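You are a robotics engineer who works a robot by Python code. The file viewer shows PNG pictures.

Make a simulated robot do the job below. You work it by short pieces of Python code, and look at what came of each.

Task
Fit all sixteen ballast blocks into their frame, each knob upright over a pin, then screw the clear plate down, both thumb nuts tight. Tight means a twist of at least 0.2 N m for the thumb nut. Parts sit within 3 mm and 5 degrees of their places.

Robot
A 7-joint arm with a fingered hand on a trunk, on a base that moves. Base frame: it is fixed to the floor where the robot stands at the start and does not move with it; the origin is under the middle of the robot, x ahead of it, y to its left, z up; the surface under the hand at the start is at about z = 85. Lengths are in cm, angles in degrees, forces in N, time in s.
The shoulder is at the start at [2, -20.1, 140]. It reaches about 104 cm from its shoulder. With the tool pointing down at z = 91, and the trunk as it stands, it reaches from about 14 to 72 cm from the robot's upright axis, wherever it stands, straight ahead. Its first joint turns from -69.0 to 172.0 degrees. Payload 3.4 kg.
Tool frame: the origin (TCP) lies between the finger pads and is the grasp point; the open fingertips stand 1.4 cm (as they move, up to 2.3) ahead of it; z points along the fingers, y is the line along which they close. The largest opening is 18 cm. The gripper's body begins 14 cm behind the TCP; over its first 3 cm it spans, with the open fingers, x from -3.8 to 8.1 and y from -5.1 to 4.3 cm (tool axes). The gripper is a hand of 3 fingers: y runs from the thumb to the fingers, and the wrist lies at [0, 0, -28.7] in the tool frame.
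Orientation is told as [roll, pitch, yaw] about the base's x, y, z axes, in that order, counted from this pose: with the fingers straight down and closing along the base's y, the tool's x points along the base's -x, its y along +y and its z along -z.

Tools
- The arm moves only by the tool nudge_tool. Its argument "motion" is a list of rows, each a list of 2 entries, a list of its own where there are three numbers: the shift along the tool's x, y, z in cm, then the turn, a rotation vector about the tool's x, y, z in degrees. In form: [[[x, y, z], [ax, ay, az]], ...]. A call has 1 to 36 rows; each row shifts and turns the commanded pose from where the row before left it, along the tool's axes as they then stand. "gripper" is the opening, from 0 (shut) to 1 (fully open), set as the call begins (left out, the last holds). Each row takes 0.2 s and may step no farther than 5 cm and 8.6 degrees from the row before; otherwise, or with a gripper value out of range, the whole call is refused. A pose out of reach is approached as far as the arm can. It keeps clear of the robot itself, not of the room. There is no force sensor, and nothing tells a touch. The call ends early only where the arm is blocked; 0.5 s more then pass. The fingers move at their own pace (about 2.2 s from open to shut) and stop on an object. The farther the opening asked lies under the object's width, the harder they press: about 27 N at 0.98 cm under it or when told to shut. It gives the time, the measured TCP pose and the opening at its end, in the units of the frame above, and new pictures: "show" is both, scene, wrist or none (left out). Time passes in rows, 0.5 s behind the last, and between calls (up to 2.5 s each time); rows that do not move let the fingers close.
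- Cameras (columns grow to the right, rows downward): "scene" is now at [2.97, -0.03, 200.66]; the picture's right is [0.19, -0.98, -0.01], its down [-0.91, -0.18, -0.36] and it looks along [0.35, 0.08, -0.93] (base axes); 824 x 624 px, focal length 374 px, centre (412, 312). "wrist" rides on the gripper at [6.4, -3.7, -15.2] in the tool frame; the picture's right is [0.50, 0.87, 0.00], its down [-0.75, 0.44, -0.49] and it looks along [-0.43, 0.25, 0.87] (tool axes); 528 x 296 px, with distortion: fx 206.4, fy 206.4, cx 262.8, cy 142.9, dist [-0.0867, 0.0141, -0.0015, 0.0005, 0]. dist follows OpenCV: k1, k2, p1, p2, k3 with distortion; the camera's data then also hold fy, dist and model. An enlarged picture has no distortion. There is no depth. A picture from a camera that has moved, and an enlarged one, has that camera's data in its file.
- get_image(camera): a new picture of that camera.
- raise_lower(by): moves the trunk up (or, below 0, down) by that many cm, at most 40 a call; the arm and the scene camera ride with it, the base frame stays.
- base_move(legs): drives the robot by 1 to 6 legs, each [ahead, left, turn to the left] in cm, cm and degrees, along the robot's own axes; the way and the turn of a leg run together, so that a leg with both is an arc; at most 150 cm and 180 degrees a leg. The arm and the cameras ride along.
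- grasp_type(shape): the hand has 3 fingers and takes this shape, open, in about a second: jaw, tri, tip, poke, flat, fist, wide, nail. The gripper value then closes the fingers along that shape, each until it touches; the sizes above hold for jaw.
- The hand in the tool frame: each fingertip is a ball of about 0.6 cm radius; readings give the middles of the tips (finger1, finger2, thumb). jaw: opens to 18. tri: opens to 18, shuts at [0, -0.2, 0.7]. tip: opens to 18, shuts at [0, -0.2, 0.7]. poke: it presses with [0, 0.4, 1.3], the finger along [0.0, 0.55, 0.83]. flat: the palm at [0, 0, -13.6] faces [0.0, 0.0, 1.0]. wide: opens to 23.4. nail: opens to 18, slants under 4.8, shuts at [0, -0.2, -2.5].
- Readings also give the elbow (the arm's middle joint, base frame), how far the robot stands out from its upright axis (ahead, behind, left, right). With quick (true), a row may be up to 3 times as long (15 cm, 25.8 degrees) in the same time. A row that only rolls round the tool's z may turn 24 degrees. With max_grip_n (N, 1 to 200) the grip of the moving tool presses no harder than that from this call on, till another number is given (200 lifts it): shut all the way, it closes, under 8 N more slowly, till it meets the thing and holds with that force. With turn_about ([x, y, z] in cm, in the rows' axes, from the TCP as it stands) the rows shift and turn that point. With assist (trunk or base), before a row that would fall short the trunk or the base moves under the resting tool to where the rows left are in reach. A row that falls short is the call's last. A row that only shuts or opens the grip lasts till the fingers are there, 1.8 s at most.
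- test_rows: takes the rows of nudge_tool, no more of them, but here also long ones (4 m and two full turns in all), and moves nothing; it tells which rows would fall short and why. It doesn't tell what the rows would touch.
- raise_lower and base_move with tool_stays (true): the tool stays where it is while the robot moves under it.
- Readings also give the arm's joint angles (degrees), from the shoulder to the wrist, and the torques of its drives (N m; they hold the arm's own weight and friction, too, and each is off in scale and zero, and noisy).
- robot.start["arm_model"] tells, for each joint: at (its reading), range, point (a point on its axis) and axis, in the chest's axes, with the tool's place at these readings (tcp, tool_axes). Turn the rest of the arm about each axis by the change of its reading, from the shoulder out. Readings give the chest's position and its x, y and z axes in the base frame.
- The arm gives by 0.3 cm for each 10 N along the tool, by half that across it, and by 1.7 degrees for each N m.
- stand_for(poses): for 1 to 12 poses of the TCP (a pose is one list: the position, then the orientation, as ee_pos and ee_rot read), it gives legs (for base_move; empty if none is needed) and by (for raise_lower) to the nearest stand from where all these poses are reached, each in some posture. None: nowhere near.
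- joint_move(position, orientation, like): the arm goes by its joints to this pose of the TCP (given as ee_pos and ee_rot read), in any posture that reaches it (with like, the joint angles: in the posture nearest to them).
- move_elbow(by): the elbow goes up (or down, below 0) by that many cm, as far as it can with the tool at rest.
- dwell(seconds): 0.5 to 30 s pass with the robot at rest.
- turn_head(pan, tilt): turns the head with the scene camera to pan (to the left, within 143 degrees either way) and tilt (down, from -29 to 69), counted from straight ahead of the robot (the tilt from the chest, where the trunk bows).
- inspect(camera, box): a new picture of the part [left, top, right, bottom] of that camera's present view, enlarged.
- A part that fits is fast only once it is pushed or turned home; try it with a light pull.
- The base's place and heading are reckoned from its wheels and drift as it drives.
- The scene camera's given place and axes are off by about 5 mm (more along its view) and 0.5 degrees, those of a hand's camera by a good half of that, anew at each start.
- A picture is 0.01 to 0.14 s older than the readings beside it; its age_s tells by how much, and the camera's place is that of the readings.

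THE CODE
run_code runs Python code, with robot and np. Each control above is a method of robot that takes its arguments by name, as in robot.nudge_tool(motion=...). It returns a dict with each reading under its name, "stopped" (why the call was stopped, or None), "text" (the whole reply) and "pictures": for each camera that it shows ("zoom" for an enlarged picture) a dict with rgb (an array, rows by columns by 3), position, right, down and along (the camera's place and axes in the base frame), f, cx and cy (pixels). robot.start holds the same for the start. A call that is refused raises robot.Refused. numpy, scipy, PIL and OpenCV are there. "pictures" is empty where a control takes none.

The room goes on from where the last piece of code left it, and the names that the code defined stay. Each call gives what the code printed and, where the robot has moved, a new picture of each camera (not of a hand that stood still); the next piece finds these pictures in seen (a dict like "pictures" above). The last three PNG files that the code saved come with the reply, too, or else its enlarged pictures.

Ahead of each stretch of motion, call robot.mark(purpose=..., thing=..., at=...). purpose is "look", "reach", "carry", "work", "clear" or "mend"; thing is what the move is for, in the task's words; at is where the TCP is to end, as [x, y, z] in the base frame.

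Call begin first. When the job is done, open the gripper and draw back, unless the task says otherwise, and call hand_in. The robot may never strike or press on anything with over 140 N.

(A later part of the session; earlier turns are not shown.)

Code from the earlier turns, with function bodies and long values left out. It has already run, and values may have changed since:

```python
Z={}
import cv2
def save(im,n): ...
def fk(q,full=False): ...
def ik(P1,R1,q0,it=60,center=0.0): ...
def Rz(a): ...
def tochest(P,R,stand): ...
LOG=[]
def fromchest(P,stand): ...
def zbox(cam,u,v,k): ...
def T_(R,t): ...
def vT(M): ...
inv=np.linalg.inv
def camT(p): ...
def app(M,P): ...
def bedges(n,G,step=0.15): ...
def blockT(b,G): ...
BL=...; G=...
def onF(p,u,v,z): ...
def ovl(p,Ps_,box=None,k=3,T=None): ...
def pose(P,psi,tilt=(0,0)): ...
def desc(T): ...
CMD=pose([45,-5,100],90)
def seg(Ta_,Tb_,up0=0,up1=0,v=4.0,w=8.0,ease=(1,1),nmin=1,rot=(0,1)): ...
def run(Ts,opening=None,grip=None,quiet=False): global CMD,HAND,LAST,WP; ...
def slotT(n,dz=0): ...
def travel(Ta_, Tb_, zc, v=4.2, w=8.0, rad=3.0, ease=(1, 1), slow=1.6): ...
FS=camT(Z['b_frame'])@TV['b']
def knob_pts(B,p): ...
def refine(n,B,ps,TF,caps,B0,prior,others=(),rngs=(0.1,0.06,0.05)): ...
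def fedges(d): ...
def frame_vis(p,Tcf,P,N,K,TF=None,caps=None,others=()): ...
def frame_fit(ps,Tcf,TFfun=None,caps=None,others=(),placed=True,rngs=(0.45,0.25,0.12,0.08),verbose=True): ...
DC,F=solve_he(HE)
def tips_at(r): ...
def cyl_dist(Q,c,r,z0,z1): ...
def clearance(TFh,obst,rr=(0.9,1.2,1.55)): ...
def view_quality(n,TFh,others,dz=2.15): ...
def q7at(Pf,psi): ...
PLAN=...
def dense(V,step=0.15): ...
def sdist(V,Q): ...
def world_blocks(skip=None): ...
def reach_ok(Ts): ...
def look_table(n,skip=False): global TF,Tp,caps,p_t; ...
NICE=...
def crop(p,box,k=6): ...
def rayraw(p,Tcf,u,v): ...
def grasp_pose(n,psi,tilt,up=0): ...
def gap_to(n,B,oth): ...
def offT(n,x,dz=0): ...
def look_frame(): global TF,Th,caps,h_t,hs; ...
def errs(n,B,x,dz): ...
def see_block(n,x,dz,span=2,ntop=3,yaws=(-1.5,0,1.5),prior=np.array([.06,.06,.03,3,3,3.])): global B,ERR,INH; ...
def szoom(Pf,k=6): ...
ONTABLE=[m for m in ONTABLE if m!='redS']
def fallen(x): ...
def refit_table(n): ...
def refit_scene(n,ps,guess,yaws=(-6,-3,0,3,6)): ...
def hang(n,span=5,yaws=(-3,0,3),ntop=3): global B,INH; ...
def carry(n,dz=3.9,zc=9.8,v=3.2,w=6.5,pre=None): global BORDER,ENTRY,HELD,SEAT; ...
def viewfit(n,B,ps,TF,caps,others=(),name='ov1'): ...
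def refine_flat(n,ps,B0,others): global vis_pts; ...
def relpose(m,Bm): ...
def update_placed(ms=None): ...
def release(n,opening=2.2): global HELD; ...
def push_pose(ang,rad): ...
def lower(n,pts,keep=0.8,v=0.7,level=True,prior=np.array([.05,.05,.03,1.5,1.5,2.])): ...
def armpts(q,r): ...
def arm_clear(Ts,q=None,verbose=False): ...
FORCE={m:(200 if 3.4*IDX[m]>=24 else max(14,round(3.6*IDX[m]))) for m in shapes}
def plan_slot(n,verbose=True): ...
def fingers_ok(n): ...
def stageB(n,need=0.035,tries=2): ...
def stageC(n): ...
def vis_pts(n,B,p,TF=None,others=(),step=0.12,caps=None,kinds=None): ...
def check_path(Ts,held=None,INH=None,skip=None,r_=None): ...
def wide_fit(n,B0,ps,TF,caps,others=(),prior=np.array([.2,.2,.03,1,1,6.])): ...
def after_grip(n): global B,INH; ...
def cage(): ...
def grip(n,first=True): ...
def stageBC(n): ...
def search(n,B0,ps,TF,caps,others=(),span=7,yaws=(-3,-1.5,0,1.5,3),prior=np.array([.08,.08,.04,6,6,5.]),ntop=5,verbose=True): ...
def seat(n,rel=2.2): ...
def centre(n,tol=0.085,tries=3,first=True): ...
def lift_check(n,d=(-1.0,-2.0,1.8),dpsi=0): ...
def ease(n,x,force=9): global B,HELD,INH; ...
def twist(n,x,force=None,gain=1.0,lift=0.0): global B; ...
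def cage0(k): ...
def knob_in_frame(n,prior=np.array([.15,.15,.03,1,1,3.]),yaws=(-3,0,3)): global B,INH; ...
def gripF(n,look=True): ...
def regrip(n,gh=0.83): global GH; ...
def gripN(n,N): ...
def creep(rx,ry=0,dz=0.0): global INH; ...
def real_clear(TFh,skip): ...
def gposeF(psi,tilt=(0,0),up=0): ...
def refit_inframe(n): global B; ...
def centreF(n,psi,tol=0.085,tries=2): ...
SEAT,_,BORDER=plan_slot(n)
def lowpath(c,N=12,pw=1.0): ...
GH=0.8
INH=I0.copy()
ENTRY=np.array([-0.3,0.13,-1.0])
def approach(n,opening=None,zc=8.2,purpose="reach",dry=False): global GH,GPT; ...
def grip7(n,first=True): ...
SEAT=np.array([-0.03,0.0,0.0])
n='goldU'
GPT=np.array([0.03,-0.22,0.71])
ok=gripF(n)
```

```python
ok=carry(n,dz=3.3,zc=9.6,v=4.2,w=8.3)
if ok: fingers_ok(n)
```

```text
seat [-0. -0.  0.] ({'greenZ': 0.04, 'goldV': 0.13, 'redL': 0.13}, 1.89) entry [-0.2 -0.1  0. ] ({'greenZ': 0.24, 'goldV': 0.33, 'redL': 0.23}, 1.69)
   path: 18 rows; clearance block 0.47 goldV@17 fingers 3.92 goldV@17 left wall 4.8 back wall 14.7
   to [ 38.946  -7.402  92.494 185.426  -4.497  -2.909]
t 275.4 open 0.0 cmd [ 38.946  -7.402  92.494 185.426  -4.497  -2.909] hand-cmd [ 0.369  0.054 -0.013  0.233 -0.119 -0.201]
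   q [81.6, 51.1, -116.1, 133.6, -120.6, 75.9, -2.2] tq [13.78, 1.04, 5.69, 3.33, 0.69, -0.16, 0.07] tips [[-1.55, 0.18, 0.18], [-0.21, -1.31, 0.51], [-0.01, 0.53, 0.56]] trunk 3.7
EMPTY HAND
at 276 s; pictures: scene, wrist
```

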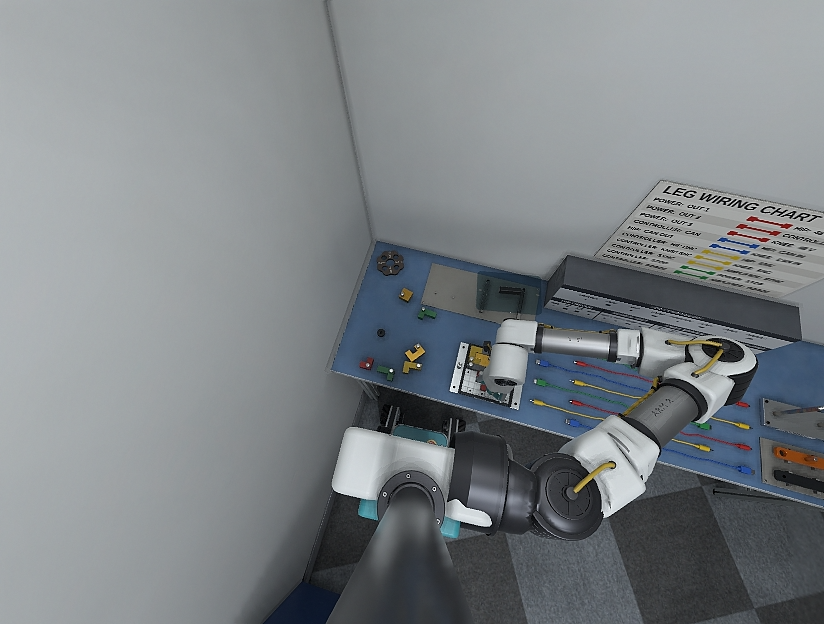

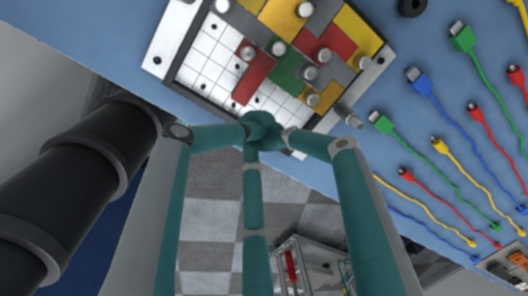

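```python
ONTABLE.append(n) if n not in ONTABLE else None
S=robot.get_image(camera='scene')['pictures']['scene']
s1=zbox('scene',412,352,6);save(s1['rgb'],'a')
```

```text
at 278 s; pictures: a.png
```

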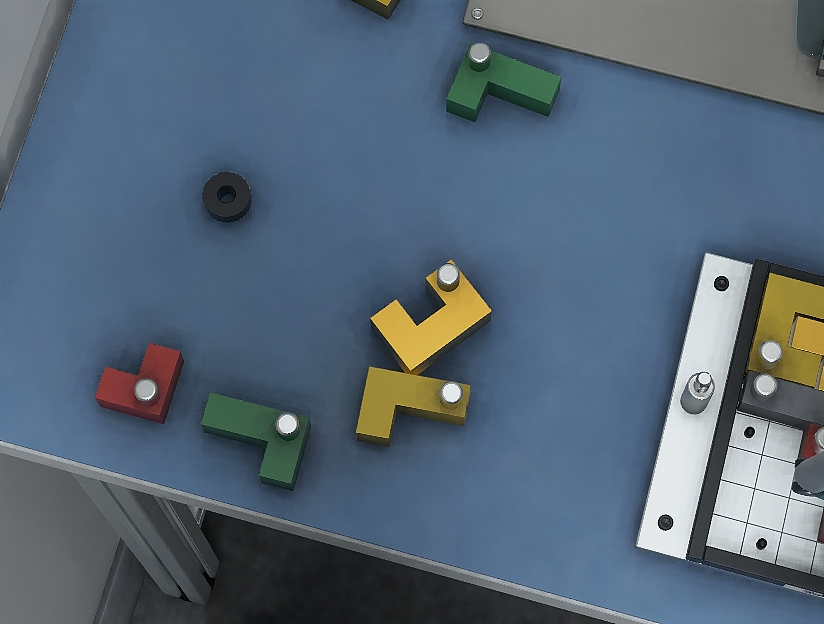

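```python
s1=szoom(np.array([0,24,1.]))
def fit_table_scene(m,p,guess,yaws):
    best=None
    for yw in yaws:
        for dx,dy in [(0,0),(.2,0),(-.2,0),(0,.2),(0,-.2)]:
            B0=blockT([guess[0]+dx,guess[1]+dy,yw],G);o=refine(m,B0,[p],None,None,B0,np.array([.4,.4,.002,.02,.02,5.]),rngs=(.25,.15,.08,.06))
            if best is None or o[2]>best[2]: best=o
    Bq=best[0];return np.array([*Bq[:2,3],np.degrees(np.arctan2(Bq[1,0],Bq[0,0]))]),best[1:3],Bq
s0=dict(s1);p_=zbox('scene',412,352,6);p_['Tcf']=inv(camT(p_))@FS
k3=onF(p_,447,274,G['zt']+1.4);print(k3)
res={}
for m,g_,ys in [('goldU',k3,np.arange(-48,-25,3)),('yelL2',BL['yelL2'],BL['yelL2'][2]+np.arange(-6,7,3)),('greenL2',BL['greenL2'],[BL['greenL2'][2]]),('redV',BL['redV'],[BL['redV'][2]]),('greenL1',BL['greenL1'],[BL['greenL1'][2]])]:
    res[m]=fit_table_scene(m,p_,g_,ys);print(m,res[m][0],res[m][1],'was',BL[m])
save(ovl(p_,[app(res[m][2],bedges(m,G,0.1)[0]) for m in res],(80,20,600,500),2),'a')
```

```text
[ 2.474 23.276  2.544]
goldU [  2.533  23.243 -37.784] (233, np.int64(208)) was [ 16.786  38.436 -16.167]
yelL2 [-3.437 21.47   4.63 ] (173, np.int64(159)) was [-3.393 21.465  4.308]
greenL2 [-7.183 29.036  1.014] (117, np.int64(116)) was [-7.167 29.029  1.078]
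redV [-7.408 36.472  0.094] (170, np.int64(168)) was [-7.39  36.459  0.159]
greenL1 [14.864 24.834 -6.918] (178, np.int64(173)) was [14.887 24.815 -6.972]
at 280 s; pictures: a.png
```

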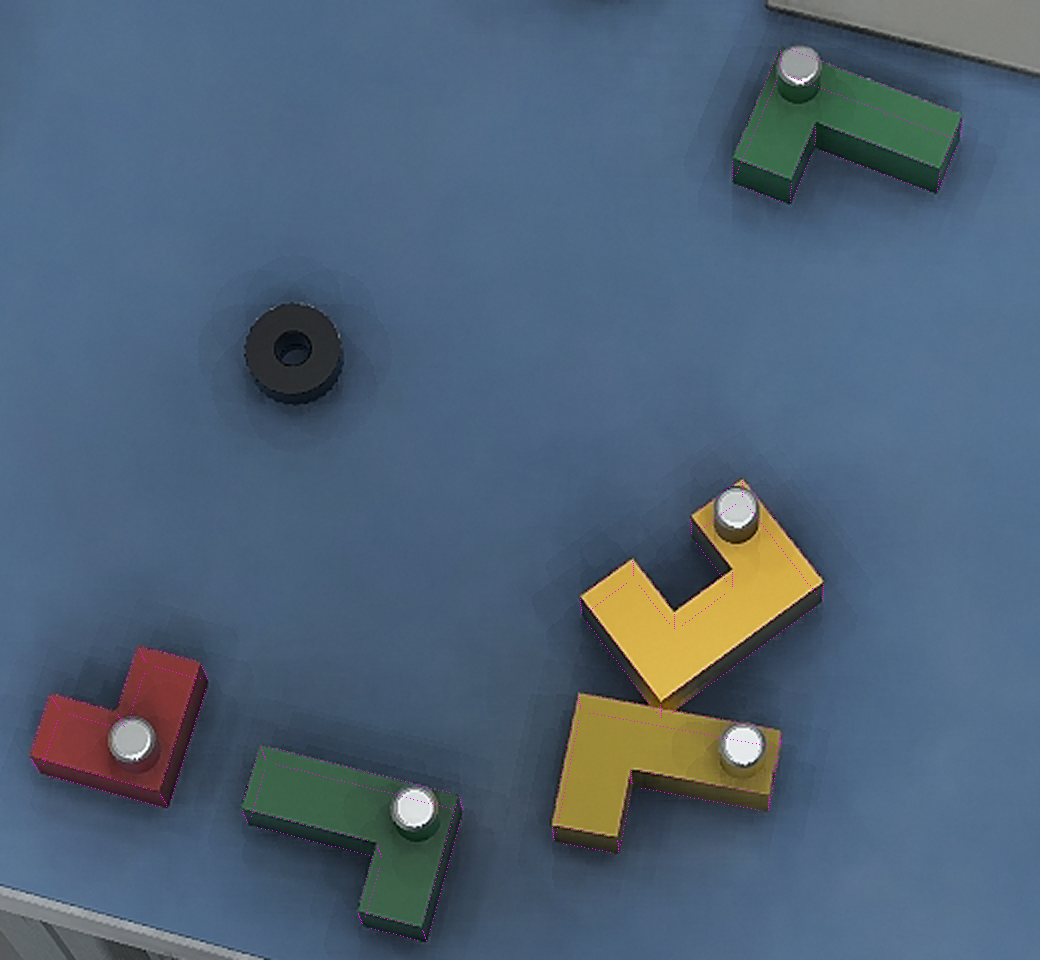

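```python
BL['goldU']=res['goldU'][0]+[0.02,-0.013,0];BL['yelL2']=res['yelL2'][0]+[0.02,-0.013,0];PLAN['goldU']=(83,(0,0));FORCE['goldU']=24
def approach(n,opening=2.6,zc=8.2,purpose="reach",dry=False):
    global GPT,GH
    psi,tilt=PLAN[n];GPT=np.array([0.02,-0.15,0.71]);GH=0.81+0.006*np.hypot(*tilt)
    Ts=travel(CMD,F@grasp_pose(n,psi,tilt,1.1),F[2,3]+zc,rad=2.6)
    c,w=check_path(Ts,skip=n);a=arm_clear(Ts);print('   arm',a)
    if dry: return
    assert c>-0.05 and w>0.8 and min(a[:2])>1.2 and reach_ok(Ts)
    robot.mark(purpose=purpose,thing=NICE[n]+" ballast block",at=[float(x) for x in (F@grasp_pose(n,psi,tilt))[:3,3]])
    run(Ts,opening=opening);look_table(n);refit_table(n)
def lateral():
    t=np.array(LAST['fingertips']);return np.round([t[k,:2]@np.array([np.sin(a),-np.cos(a)]) for k,a in enumerate(np.radians([30,150,270]))],2)
def f2col(p=None):
    # column of the middle finger's link in the wrist tile below the knob, as a sideways shift in cm
    p=p or zbox('wrist',264,205,4);im=p['rgb'].astype(float);teal=(im[...,1]-im[...,0]>25)&(im[...,2]-im[...,0]>20)&(abs(im[...,1]-im[...,2])<22)
    o=[]
    for r in range(110,190,10):
        c=np.where(teal[r,180:350])[0]
        if len(c)>20: o.append((np.percentile(c,3)+np.percentile(c,97))/2+180)
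    return round(float(np.median(o)),1) if o else None
approach(n,purpose="mend");print('f2 col open',f2col())
ok=grip7(n);print(ok,lateral(),f2col())
```

```text
path: 17 rows; clearance block 9.00  fingers 4.67 goldO@0 left wall -19.1 back wall 8.1
   arm (np.float64(21.3), np.float64(21.3), array([  64.,   19.,  -93.,  102., -116.,   84.,   95.]))
Traceback (most recent call last):
  File "code153", line 21, in <module>
    approach(n,purpose="mend");print('f2 col open',f2col())
    ~~~~~~~~^^^^^^^^^^^^^^^^^^
  File "code153", line 8, in approach
    assert c>-0.05 and w>0.8 and min(a[:2])>1.2 and reach_ok(Ts)
           ^^^^^^^^^^^^^^^^^^^^^^^^^^^^^^^^^^^^^^^^^^^^^^^^^^^^^
AssertionError
at 280 s; pictures: none, as the robot has not moved
```

```python
B=blockT(BL[n],G);HELD=False;look_frame()
approach(n,purpose="mend");print('f2 col open',f2col())
ok=grip7(n);print(ok,lateral(),f2col())
```

```text
frame fit: grid 162 edges 140 med 0.15
   seen minus read [-0.175 -0.114  0.052 -0.11   0.269  0.106] seen minus cmd [ 0.191 -0.062  0.039  0.112  0.127 -0.134] scene [-0.006  0.015 -0.021  0.156  0.093  0.039]
   path: 17 rows; clearance block 9.00  fingers 4.41 redL@0 left wall 20.2 back wall 28.3
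   arm (np.float64(21.3), np.float64(21.3), array([  64.,   19.,  -93.,  102., -116.,   84.,   95.]))
t 288.0 open 2.57 cmd [46.03  16.98  89.585 83.232 -0.003 -0.029] hand-cmd [ 0.113  0.144 -0.071  0.069 -0.031 -0.207]
   q [64.1, 18.5, -93.0, 101.6, -117.0, 84.4, 96.1] tq [18.27, -1.14, 7.98, 3.94, 0.65, -0.14, 0.1] tips [[1.64, 1.0, 0.74], [-1.58, 0.92, 0.66], [-0.03, -2.04, 0.68]] trunk 3.7
n 599 med 0.19 inl 0.91
   seen minus read [ 0.026 -0.    -0.027 -0.014  0.025  0.039] seen minus cmd [ 0.14   0.147 -0.098  0.043 -0.042 -0.138]
   block vs map [-0.01   0.012 -0.     0.002 -0.003  0.085] (233, np.int64(182))
f2 col open 263.0
   knob in tool [ 0.167 -0.022  1.712]
n 539 med 0.17 inl 0.93
   seen minus read [ 0.054  0.019  0.019  0.018 -0.001 -0.01 ] seen minus cmd [ 0.151  0.132 -0.02   0.072 -0.029 -0.297]
   block vs map [-0.004  0.    -0.     0.001 -0.005  0.084] (255, np.int64(215))
   knob in tool [ 0.046 -0.123  0.749]
   7 N: open 0.81 [[0.81, 0.64, 0.64], [-0.79, 0.51, 0.69], [-0.06, -0.93, 0.66]]
n 285 med 0.14 inl 0.96
   seen minus read [0.062 0.012 0.017 0.044 0.004 0.01 ] seen minus cmd [ 0.176  0.111 -0.051  0.1   -0.003 -0.305]
   wide fit 157 142
   moved by grip [-0.034 -0.05  -0.008  0.042 -0.059 -0.522] grip point in tool [ 0.054 -0.04   0.727] cage 139.26
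   cage0 [116. 117. 127.] tips over top [0.895 0.847 0.878]
True [-0.15  0.05  0.06] 264.0
at 290 s; pictures: scene, wrist, ov2.png, ov1.png
```

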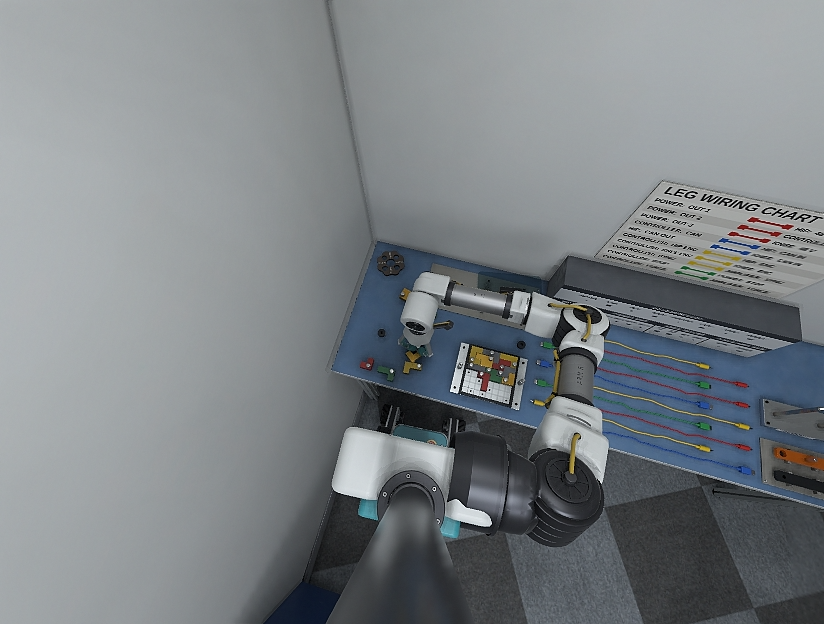

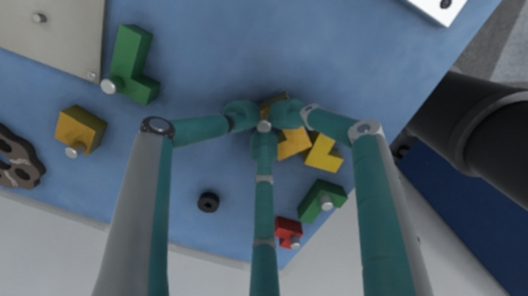

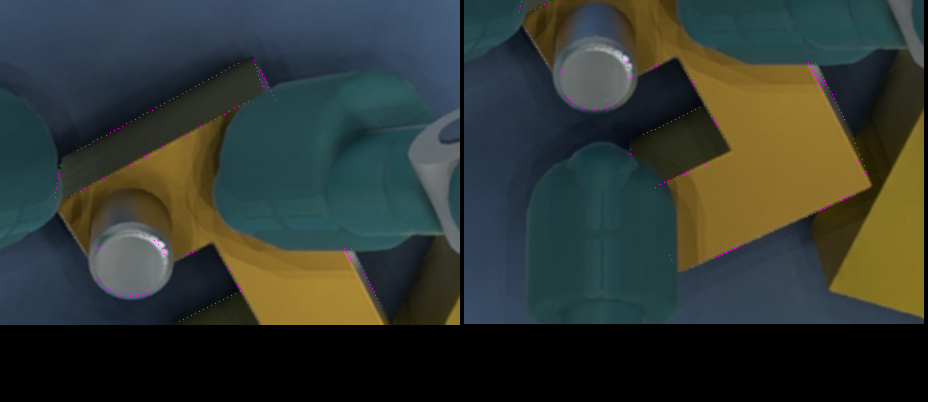

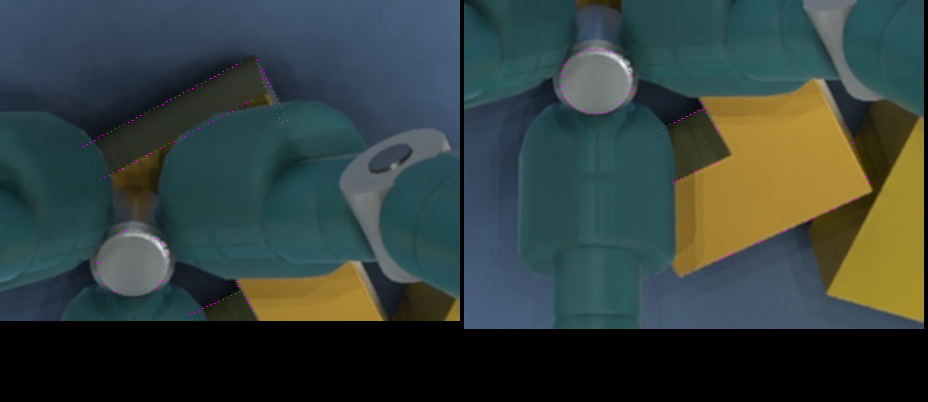

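```python
ok=gripF(n);c2=f2col();print(ok,lateral(),c2)
k=app(INH,[0,0,GH])
if abs(c2-263.5)<6 and k[1]<0.06 and cage0(k).max()<137:
    lift_check(n,(0.3,-0.6,2.3),0);print(lateral(),f2col())
```

```text
t 290.9 24 N: open 0.88 [[0.67, 0.67, 0.63], [-0.79, 0.51, 0.69], [-0.03, -0.92, 0.62]]
n 294 med 0.13 inl 0.93
   seen minus read [ 0.004 -0.024 -0.095  0.039  0.005  0.03 ] seen minus cmd [ 0.145  0.107 -0.088  0.097 -0.03  -0.31 ]
   wide fit 144 137
   moved by grip [-0.087 -0.097  0.006  0.228 -0.318 -0.551] grip point in tool [0.06  0.004 0.675] cage 143.06
   cage0 [120. 114. 125.] tips over top [0.858 0.797 0.862]
True [-0.25  0.05  0.03] 264.5
   path: 4 rows; clearance block 1.46 yelL2@3 fingers 3.30 yelL2@0 left wall 19.6 back wall 27.6
t 292.2 open 0.91 [[0.76, 0.6, 0.73], [-0.69, 0.46, 0.83], [0.0, -0.86, 0.68]]
n 374 med 0.23 inl 0.93
   seen minus read [0.038 0.032 0.085 0.088 0.062 0.033] seen minus cmd [ 0.08   0.069 -0.001  0.127  0.007  0.068]
     fit [-0.018 -0.021  0.009  2.518 -0.493  0.94 ] 97 81 71
     fit [ 0.012 -0.026  0.04   2.482 -3.386  0.802] 143 138 127
grip point in tool [0.089 0.007 0.635] knob axis in tool [0.396 4.395] tilt [-4.205  0.087] over bench 2.06 2.52
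   cage 137.29
[-0.14  0.05 -0.  ] 265.0
at 292 s; pictures: scene, wrist, ov1.png
```

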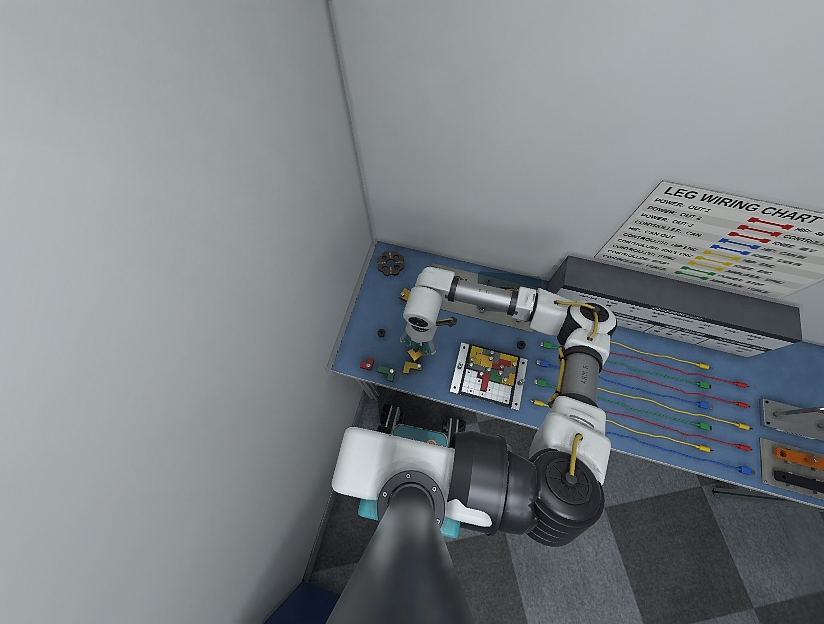

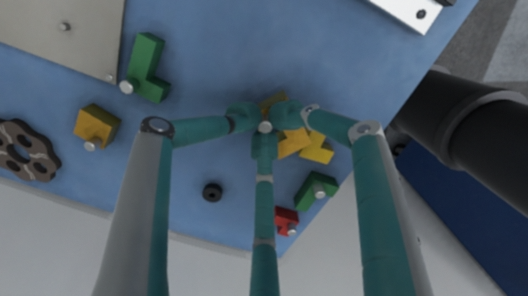

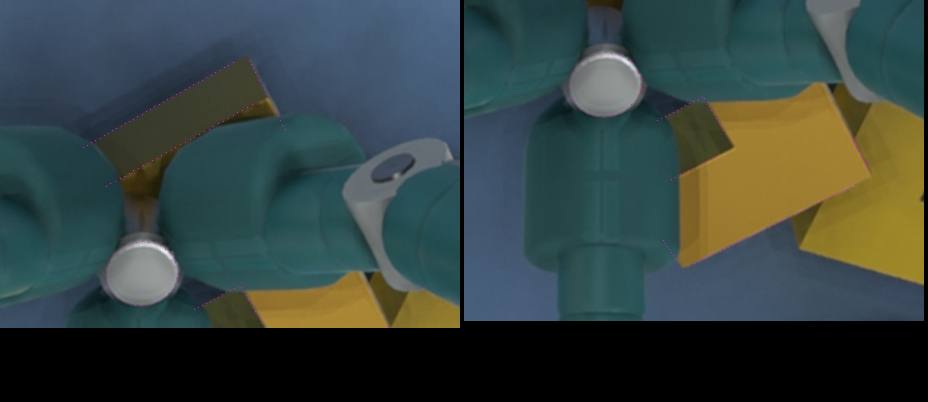

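```python
robot.mark(purpose="carry",thing=NICE[n]+" ballast block",at=[float(x) for x in (F@slotT(n)@inv(INH))[:3,3]])
def carry(n,dz=3.3,zc=9.5,v=3.0,w=8.2,plan=True):
    global SEAT,ENTRY,BORDER,HELD
    if plan: SEAT,ENTRY,BORDER=plan_slot(n)
    HELD=True
    w_=desc(offT(n,ENTRY,dz)@inv(INH))-np.array([0.13,0.04,0,0,0,0]);tgt=F@pose(w_[:3],w_[3],w_[4:]);Ts=travel(CMD,tgt,F[2,3]+zc,v=v,w=w,slow=2.0)
    c,w=check_path(Ts,n,INH);print('   to',desc(tgt))
    assert c>0.25 and w>0.8 and reach_ok(Ts)
    if n in ONTABLE: ONTABLE.remove(n)
    robot.mark(purpose="carry",thing=NICE[n]+" ballast block",at=[float(x) for x in (F@slotT(n)@inv(INH))[:3,3]])
    run(Ts)
    if LAST['opening']<0.4: print('EMPTY HAND');HELD=False;ONTABLE.append(n);return False
    see_block(n,ENTRY,dz,span=6,ntop=5,yaws=(-4,-2,0,2,4),prior=np.array([.12,.12,.04,6,6,5.]));print('   grip point',app(INH,[0,0,GH]),'axis in tool',np.degrees(INH[:2,2]),lateral(),f2col());return True
ok=carry(n,plan=False)
```

```text
path: 21 rows; clearance block 0.64 goldV@20 fingers 4.15 goldV@20 left wall 20.3 back wall 27.7
   to [ 38.782  -7.357  92.519 210.648  -3.586  -2.612]
t 296.9 open 0.0 cmd [ 38.782  -7.357  92.519 210.648  -3.586  -2.612] hand-cmd [ 0.097  0.098  0.067  0.18   0.108 -0.063]
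   q [83.5, 51.4, -118.3, 134.2, -120.2, 73.8, -27.0] tq [13.5, 1.19, 5.96, 3.87, 0.67, -0.09, 0.05] tips [[0.22, 0.42, 0.67], [-0.44, 0.2, 0.65], [0.05, -0.3, 0.47]] trunk 3.7
EMPTY HAND
at 297 s; pictures: scene, wrist
```

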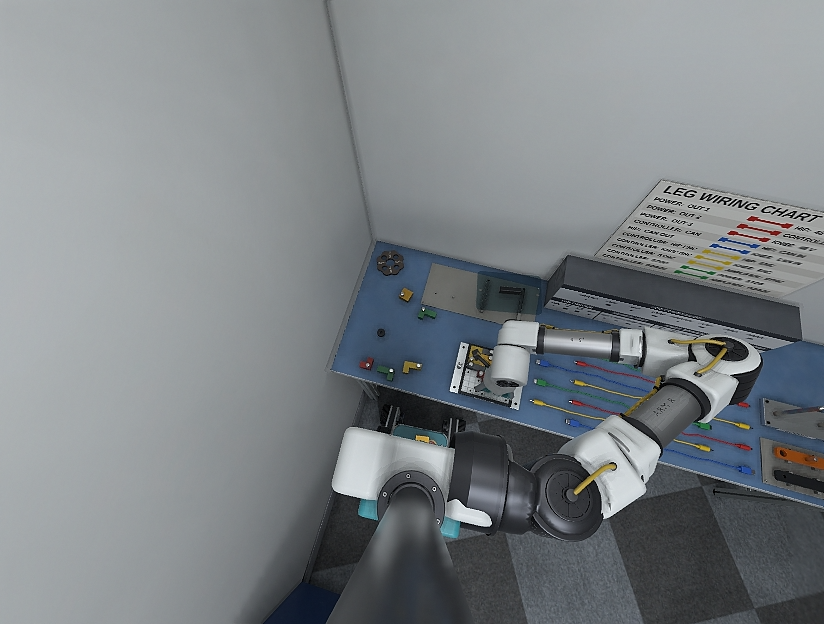

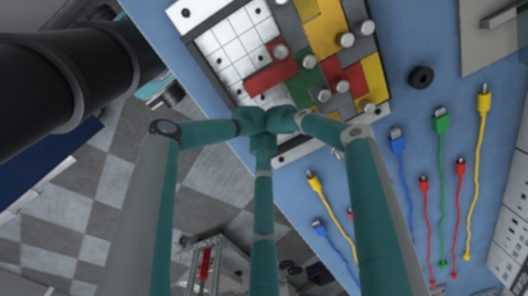

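```python
s1=zbox('scene',425,435,6);save(s1['rgb'],'a');s2=zbox('scene',440,400,3);save(s2['rgb'],'b')
print(LAST['text'])
```

```text
time_s: 296.9
ee_pos: [38.77, -7.26, 92.6]
ee_rot: [4.4, 0.5, -149.3]
opening: 0.0
shape: jaw
fingertips: [[0.22, 0.42, 0.67], [-0.44, 0.2, 0.65], [0.05, -0.3, 0.47]]
joint angles: [83.5, 51.4, -118.3, 134.2, -120.2, 73.8, -27.0]
joint torques: [13.5, 1.19, 5.96, 3.87, 0.67, -0.09, 0.05]
elbow: [42.4, -37.67, 135.31]
joints allow a turn about the tool's z of: [220.0, -160.0]
trunk travel left (down, up): [-50.6, 3.7]
robot x, y, heading: [11.17, 8.7, 4.2]
stands out: [38.0, 28.5, 27.1, 56.9]
chest position: [11.6, 8.12, 139.71]
chest axes: [[0.9974, 0.0725, -0.0032], [-0.0725, 0.9974, 0.0043], [0.0035, -0.0041, 1.0]]
head pan, tilt: [11.2, 68.8]
at 297 s; pictures: a.png, b.png
```

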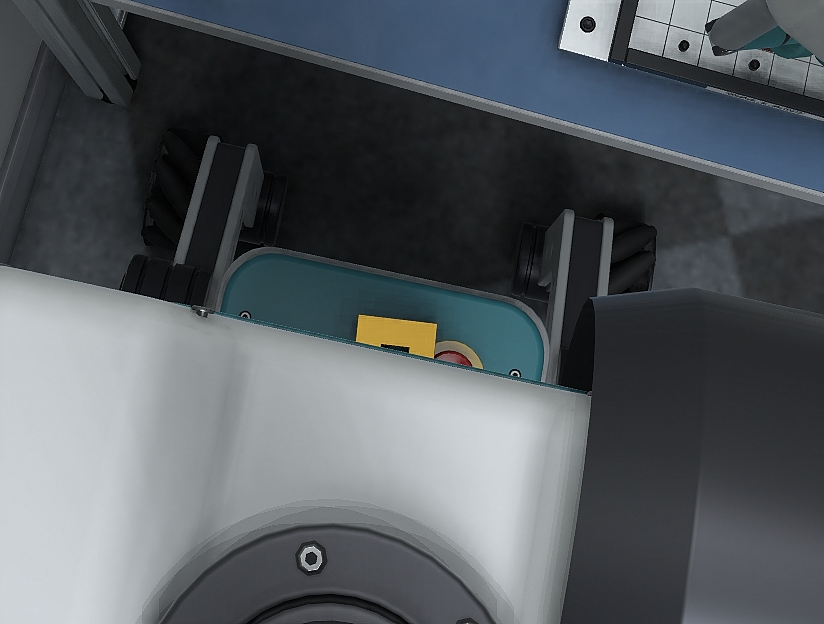

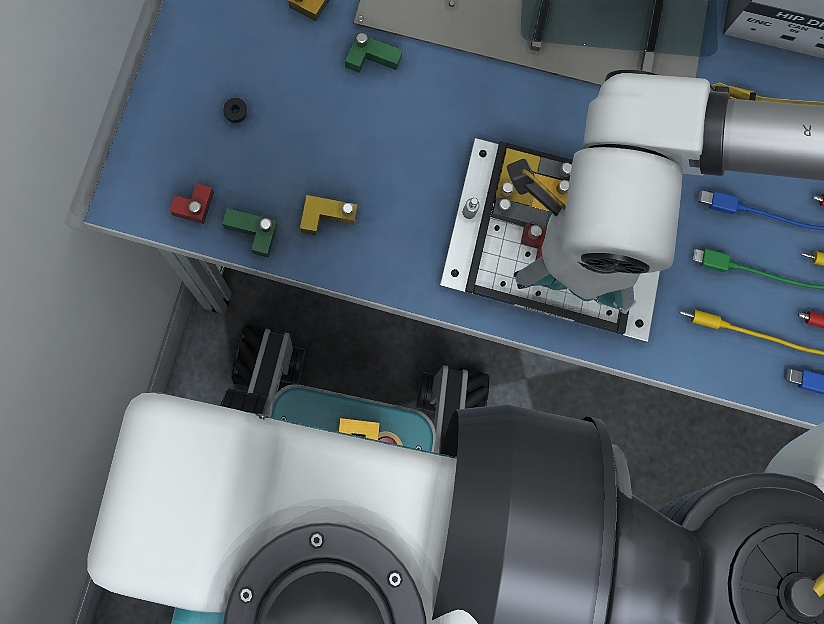

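```python
w1=zbox('wrist',150,85,4);save(cv2.resize(w1['rgb'],None,fx=2,fy=2,interpolation=cv2.INTER_CUBIC),'a')
w2=zbox('wrist',110,90,2);save(cv2.resize(w2['rgb'],None,fx=2,fy=2,interpolation=cv2.INTER_CUBIC),'b')
def rayB(p,u,v):
    d=np.array(p['along'])+np.array(p['right'])*(u-p['cx']+.5)/p['f']+np.array(p['down'])*(v-p['cy']+.5)/p['f'];return np.array(p['position']),d/np.linalg.norm(d)
def toRobot(P):
    x,y,h=LAST['robot x, y, heading'];return (np.array(P)-[x,y,0])@Rz(h)
o,d1=rayB(s1,358,315);o,d2=rayB(s1,437,322)
for z in (30,40,45,50,55,60):
    A=o+d1*(z-o[2])/d1[2];Bb=o+d2*(z-o[2])/d2[2];print(z,toRobot(A),toRobot(Bb),np.linalg.norm(A-Bb))
print([k for k in Z]);print(robot.start.keys())
```

```text
30 [11.789  0.917 30.   ] [12.419 -4.772 30.   ] 5.724172088032968
40 [11.286  0.876 40.   ] [11.879 -4.479 40.   ] 5.388404133549568
45 [11.034  0.856 45.   ] [11.609 -4.333 45.   ] 5.220520156307871
50 [10.783  0.836 50.   ] [11.339 -4.186 50.   ] 5.052636179066172
55 [10.531  0.816 55.   ] [11.069 -4.039 55.   ] 4.8847522018244725
60 [10.28   0.795 60.   ] [10.8   -3.893 60.   ] 4.7168682245827735
['z0', 'z1', 'z2', 'z3', 'z4', 'z5', 'z6', 'z7', 'z8', 'w0', 'w1', 'w2', 'z9', 'z10', 'z11', 'z12', 'b_frame', 'b_near', 'b_far', 'b_plate', 'b_wframe', 'b_wplate', 'c_w', 'c_t', 'c_s', 'c_b', 'nutL_a', 'nutL_b', 'plate_w2', 'fr9']
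dict_keys(['stopped', 'text', 'time_s', 'ee_pos', 'ee_rot', 'opening', 'shape', 'fingertips', 'joint angles', 'joint torques', 'elbow', 'trunk travel left (down, up)', 'robot x, y, heading', 'stands out', 'chest position', 'chest axes', 'head pan, tilt', 'pictures', 'arm_model'])
at 297 s; pictures: a.png, b.png
```

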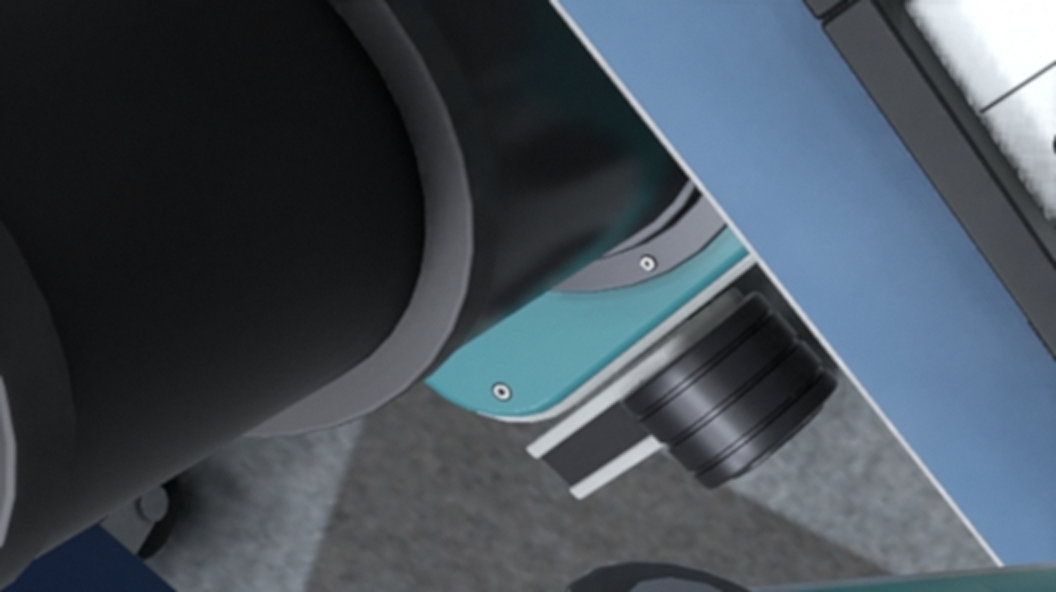

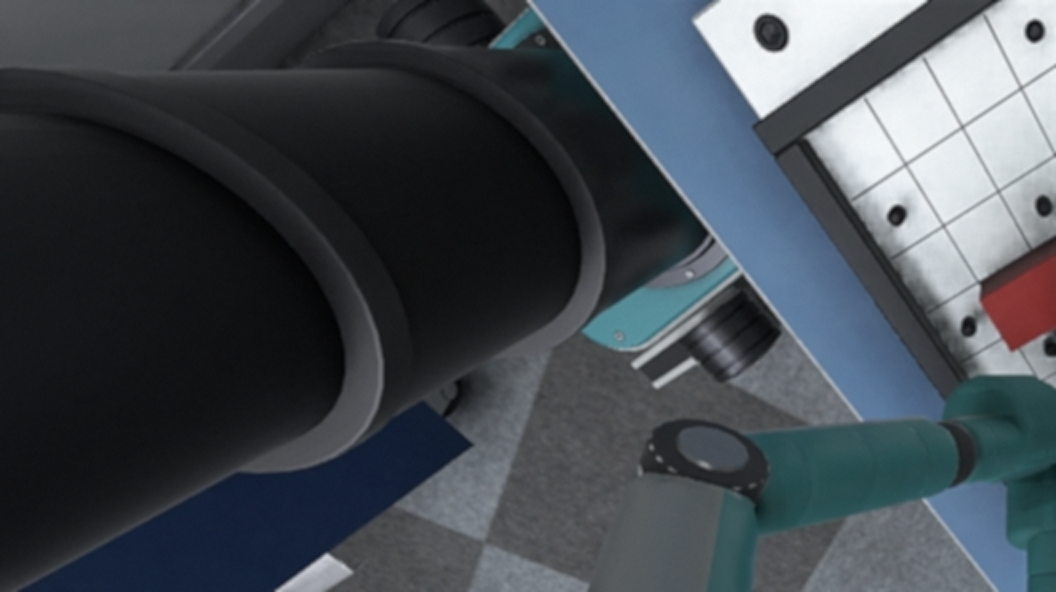

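```python
def RB():
    x,y,h=LAST['robot x, y, heading'];return T_(Rz(h),[x,y,0])
def longrows(Ts,T0):
    o=[]
    for T in Ts:
        d=vT(inv(T0)@T);o.append([[float(x) for x in d[:3]],[float(x) for x in d[3:]]]);T0=T
    return o
for sl in (30,45,60):
    T1=RB()@pose([40,-15,80],210,(0,15));T2=RB()@pose([24,-2,55],210,(0,sl));T3=RB()@pose([11,-2,43],210,(0,sl))
    print(sl,toRobot(T3[:3,3]-28.7*T3[:3,2]));print(robot.test_rows(motion=longrows([T1,T2,T3],CMD))['text'])
```

```text
30 [25.35  -2.    67.855]
would fall short: row 3 (row 3: joint 4 at its end (1 is at the shoulder); short by 9.6 cm and 0.0 degrees; the last pose is in reach with the trunk moved by -10.0 cm; with assist the robot looks for a place from which the rows are in reach)
fingertips at the last pose, as now bent (base frame): [[22.4, 7.2, 42.2], [21.9, 7.0, 42.5], [22.0, 7.7, 42.6]]
45 [31.294 -2.    63.294]
would fall short: row 2, 3 (row 2: joint 4 at its end (1 is at the shoulder); short by 5.7 cm and 5.0 degrees; the last pose is in reach with the trunk moved by -15.0 cm; with assist the robot looks for a place from which the rows are in reach)
fingertips at the last pose, as now bent (base frame): [[22.2, 7.2, 42.2], [21.8, 7.0, 42.7], [22.0, 7.7, 42.7]]
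60 [35.855 -2.    57.35 ]
would fall short: row 2, 3 (row 2: the arm is stretched; short by 11.4 cm and 16.0 degrees; the last pose is in reach with the trunk moved by -25.0 cm; with assist the robot looks for a place from which the rows are in reach)
fingertips at the last pose, as now bent (base frame): [[22.0, 7.1, 42.3], [21.7, 7.0, 42.8], [21.9, 7.6, 42.9]]
at 297 s; pictures: scene, wrist
```

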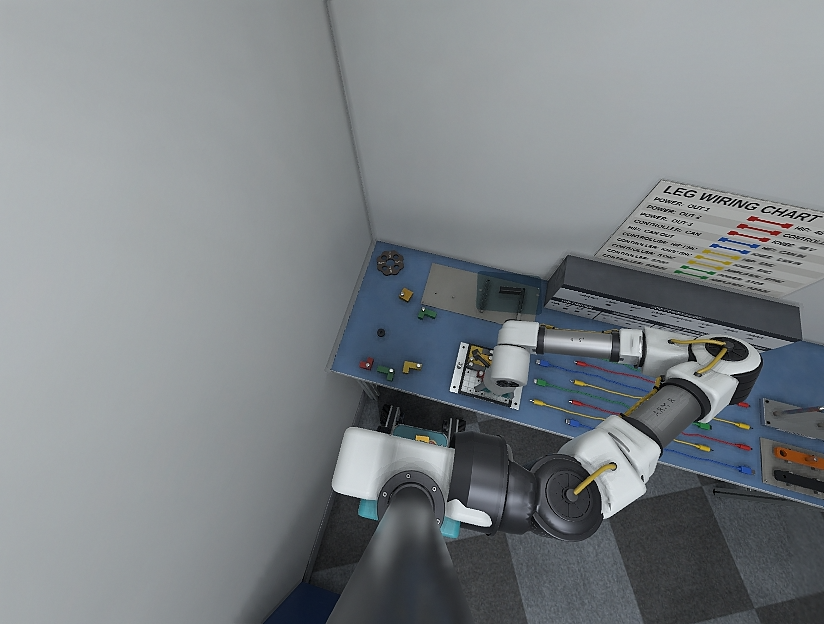

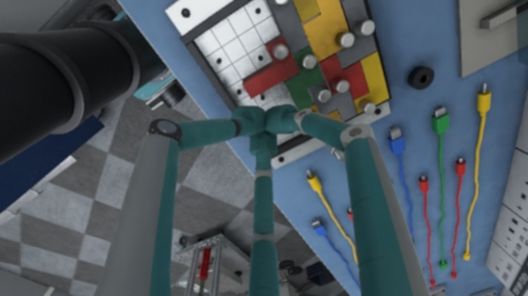

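```python
def onZ(p,u,v,z):
    o,d=rayB(p,u,v);return o+d*(z-o[2])/d[2]
print('caster',toRobot(onZ(w1,150/2,540/2,0)),'blue corner',[toRobot(onZ(w2,470/2,443/2,z)) for z in (8,12,16)])
S=robot.get_image(camera='scene')['pictures']['scene']
for z in (0,15,40,80): print(z,toRobot(onZ(S,311,585,z)),toRobot(onZ(S,335,597,z)))
w3=zbox('wrist',130,200,2);s3=zbox('scene',380,540,3)
print('rack',toRobot(onZ(WP,205,240,0)))
save(cv2.resize(w3['rgb'],None,fx=2,fy=2,interpolation=cv2.INTER_CUBIC),'a');save(s3['rgb'],'b');save(robot.start['pictures']['scene']['rgb'],'c')
```

```text
caster [-65.357  -1.368   0.   ] blue corner [array([-60.694,  -7.134,   8.   ]), array([-57.06 ,  -7.283,  12.   ]), array([-53.426,  -7.432,  16.   ])]
0 [-58.559  34.959   0.   ] [-60.767  23.202   0.   ]
15 [-53.937  32.36   15.   ] [-55.979  21.483  15.   ]
40 [-46.234  28.029  40.   ] [-48.001  18.618  40.   ]
80 [-33.908  21.099  80.   ] [-35.235  14.033  80.   ]
rack [ -90.752 -121.233    0.   ]
at 297 s; pictures: a.png, b.png, c.png
```

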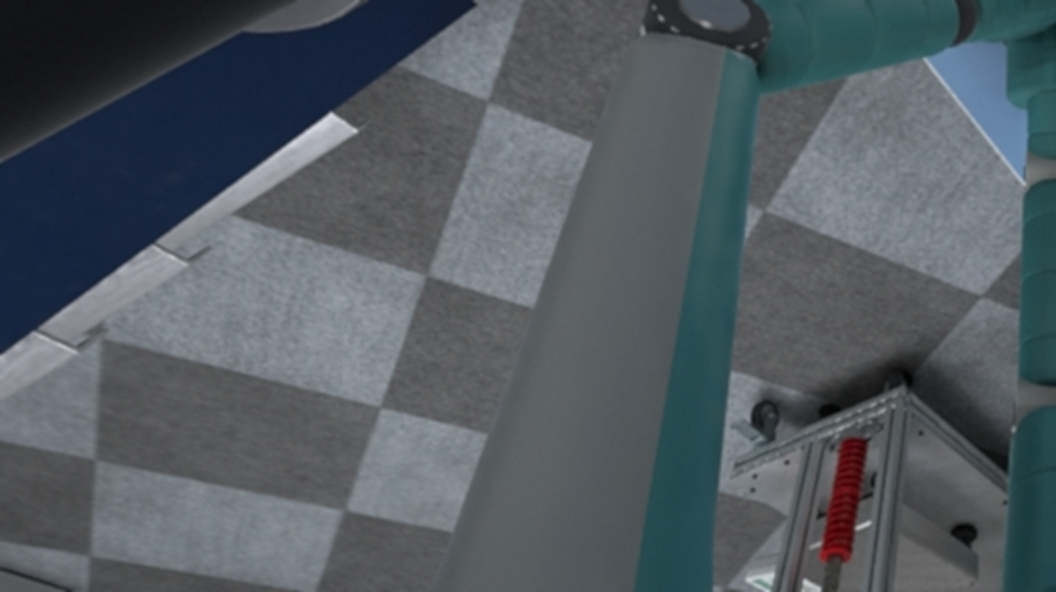

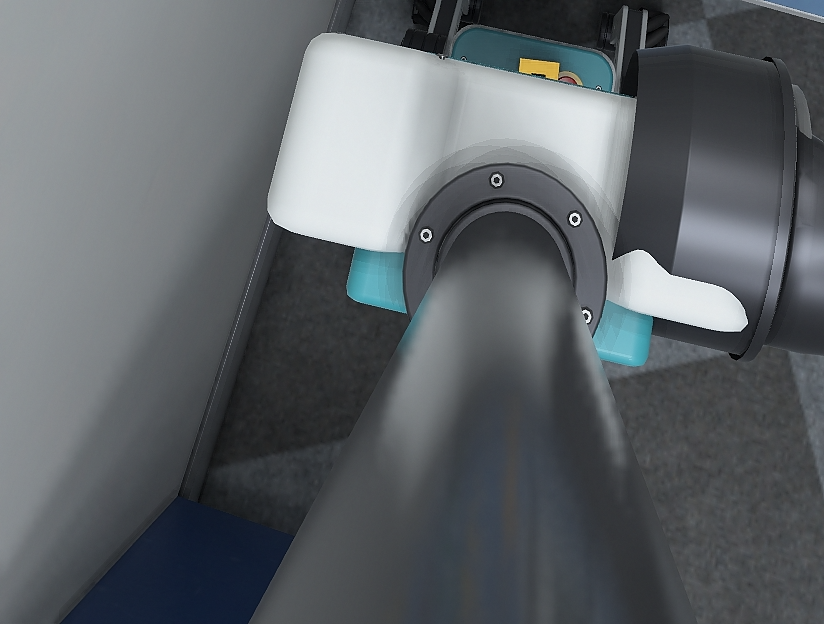

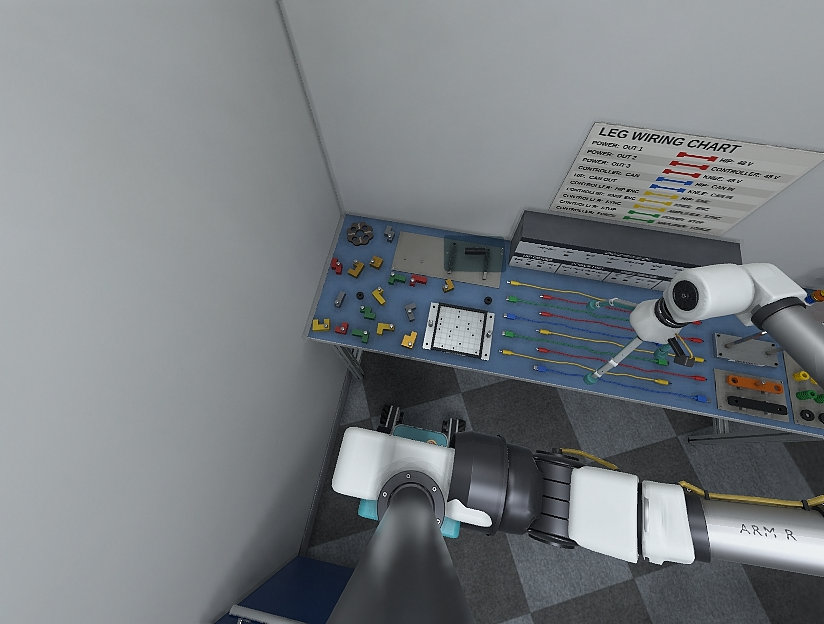

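```python
def arm_pts(q):
    P,R,pts,axs=fk(q,True);wc=pts[5];side=(pts[4]+axs[4]*((wc-pts[4])@axs[4]))-wc
    capsA=[(pts[2],pts[3],7.0),(pts[3],pts[4],7.0),(pts[4],wc+side,5.0),(wc+side,wc-0.2*side,4.8),(wc,P-14*R[:,2],5.0),(P-9*R[:,2],P-7*R[:,2],8.3),(P+R@[6.9,-4,-16.5],P+R@[3,-1.7,-20],2.0)]
    return capsA,pts
def table_clear(q,SD):
    cs,pts=arm_pts(q);m=[]
    for a,b,r in cs:
        Q=np.array([fromchest(p,SD) for p in np.linspace(a,b,10)]);dx=np.maximum(32.0-Q[:,0],0);dz=np.maximum(np.maximum(Q[:,2]-88,74-Q[:,2]),0);m.append(np.hypot(dx,dz).min()-r)
    return np.round(m,1)
def column_clear(q,SD,R=9.0):
    cs,pts=arm_pts(q);m=[]
    for a,b,r in cs[1:]:
        Q=np.linspace(a,b,10);m.append((np.hypot(Q[:,0]+0.4,Q[:,1]-0.6)-r-R).min())
    return np.round(m,1)
def simpath(Ts,SD,q,show=4):
    w=99
    for i,T in enumerate(Ts):
        q,e,_=ik(*tochest(T[:3,3],T[:3,:3],SD),q);tc=table_clear(q,SD);w=min(w,tc.min())
        if i%show==show-1 or i==len(Ts)-1: print(i,np.round(q),round(e,2),'table',tc,'col',column_clear(q,SD),'elbow',np.round(fk(q,True)[2][3]))
    return q,w
for back,turn in [(20,0),(18,-18)]:
    h=4.2+turn;x=11.17-back*np.cos(np.radians(4.2));y=8.7-back*np.sin(np.radians(4.2));R_=T_(Rz(h),[x,y,0]);c=app(R_,[0.39,-0.61,0]);SD=(c[0],c[1],h,139.71)
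    T0=R_@inv(RB())@T_(np.eye(3),[0,0,5])@CMD;T1=R_@pose([22,-4,68],240,(0,20));print('---',back,turn)
    q,w=simpath(seg(T0,T1,v=3,w=6),SD,np.array(LAST['joint angles']));SD=(c[0],c[1],h,139.71-14)
    q,w=simpath(seg(T_(np.eye(3),[0,0,-14])@T1,R_@pose([12,-2,43],270,(0,20)),v=3,w=6),SD,q)
```

```text
--- 20 0
3 [  80.   45. -119.  127. -115.   70.  -36.] 0.0 table [39.2 33.1 25.9 26.1 16.   8.4 18.9] col [32.8 22.1 14.9 15.5 12.  18.8] elbow [ 30. -45.  -6.]
7 [  70.   34. -121.  109. -112.   60.  -53.] 0.0 table [32.3 24.6 14.3 14.5  9.8  6.4 12.2] col [30.9 23.  15.5 14.   9.5 17.7] elbow [ 33. -38. -13.]
11 [  59.   23. -122.   87. -102.   54.  -76.] 0.0 table [25.4 16.3  3.1  3.3  6.6  7.  10. ] col [28.  24.  16.7 13.2  7.7 17. ] elbow [ 32. -32. -20.]
13 [  56.   21. -121.   81.  -99.   53.  -83.] 0.0 table [23.8 14.5  0.7  0.9  5.6  7.2  9.9] col [27.1 24.1 17.1 13.1  7.4 16.9] elbow [ 32. -31. -22.]
3 [  50.   16. -124.   75. -103.   47.  -96.] 0.0 table [ 8.1  0.4  2.1  3.3  9.1 18.8 17.3] col [23.  18.8 11.7  7.7  2.1  9.9] elbow [ 29. -28. -26.]
7 [  43.   12. -127.   67. -105.   43. -109.] 0.0 table [ 7.9  3.7  5.7  9.4 14.3 25.8 24.4] col [18.8 14.   6.9  2.9 -2.8  3.7] elbow [ 26. -25. -29.]
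--- 18 -18
3 [  80.   45. -119.  127. -115.   70.  -36.] 0.0 table [42.8 35.4 26.6 26.8 18.1 11.1 19.3] col [32.8 22.1 14.9 15.5 12.  18.8] elbow [ 30. -45.  -6.]
7 [  70.   34. -121.  109. -112.   60.  -53.] 0.0 table [35.  26.4 14.9 15.1 11.3  8.  11.5] col [30.9 23.  15.5 14.   9.5 17.7] elbow [ 33. -38. -13.]
11 [  59.   23. -122.   87. -102.   54.  -76.] 0.0 table [28.1 18.2  3.6  3.8  6.9  7.2  9. ] col [28.  24.  16.7 13.2  7.7 17. ] elbow [ 32. -32. -20.]
13 [  56.   21. -121.   81.  -99.   53.  -83.] 0.0 table [26.7 16.4  1.2  1.4  5.7  7.1  8.9] col [27.1 24.1 17.1 13.1  7.4 16.9] elbow [ 32. -31. -22.]
3 [  50.   16. -124.   75. -103.   47.  -96.] 0.0 table [13.6  5.9  3.6  3.8  8.7 18.3 15.9] col [23.  18.8 11.7  7.7  2.1  9.9] elbow [ 29. -28. -26.]
7 [  43.   12. -127.   67. -105.   43. -109.] 0.0 table [13.7  8.6  8.6  9.5 13.5 25.1 22.7] col [18.8 14.   6.9  2.9 -2.8  3.7] elbow [ 26. -25. -29.]
at 297 s; pictures: none, as the robot has not moved
```

```python
STAND0=list(LAST['robot x, y, heading']);RB0=RB();CMDr=inv(RB0)@CMD
robot.mark(purpose="mend",thing="gold U ballast block",at=[float(x) for x in app(T_(Rz(-10.8),[-7.8,8.5,0]),CMDr[:3,3])])
r=robot.base_move(legs=[[-19,0,-15]]);LAST=r;LOG.append(r);print(r['text'])
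CMD=RB()@CMDr;print(desc(CMD))
s1=zbox('scene',425,435,6);save(s1['rgb'],'a')
```

```text
time_s: 298.7
ee_pos: [14.92, -12.48, 92.76]
ee_rot: [4.4, 0.6, -163.7]
opening: 0.0
shape: jaw
fingertips: [[0.22, 0.42, 0.67], [-0.44, 0.2, 0.65], [0.05, -0.3, 0.47]]
joint angles: [83.5, 51.4, -118.3, 134.2, -120.2, 73.7, -27.0]
joint torques: [14.01, 1.25, 5.93, 3.16, 0.62, -0.02, 0.12]
elbow: [11.0, -43.0, 135.45]
trunk travel left (down, up): [-50.4, 3.8]
robot x, y, heading: [-7.67, 9.77, -10.3]
stands out: [37.9, 27.8, 25.7, 56.9]
chest position: [-7.44, 9.42, 139.75]
chest axes: [[0.9837, -0.18, -0.0027], [0.18, 0.9837, 0.0043], [0.0018, -0.0047, 1.0]]
head pan, tilt: [11.2, 68.8]
[ 15.042 -12.689  92.519 196.148  -4.126  -1.631]
at 299 s; pictures: scene, wrist, a.png
```

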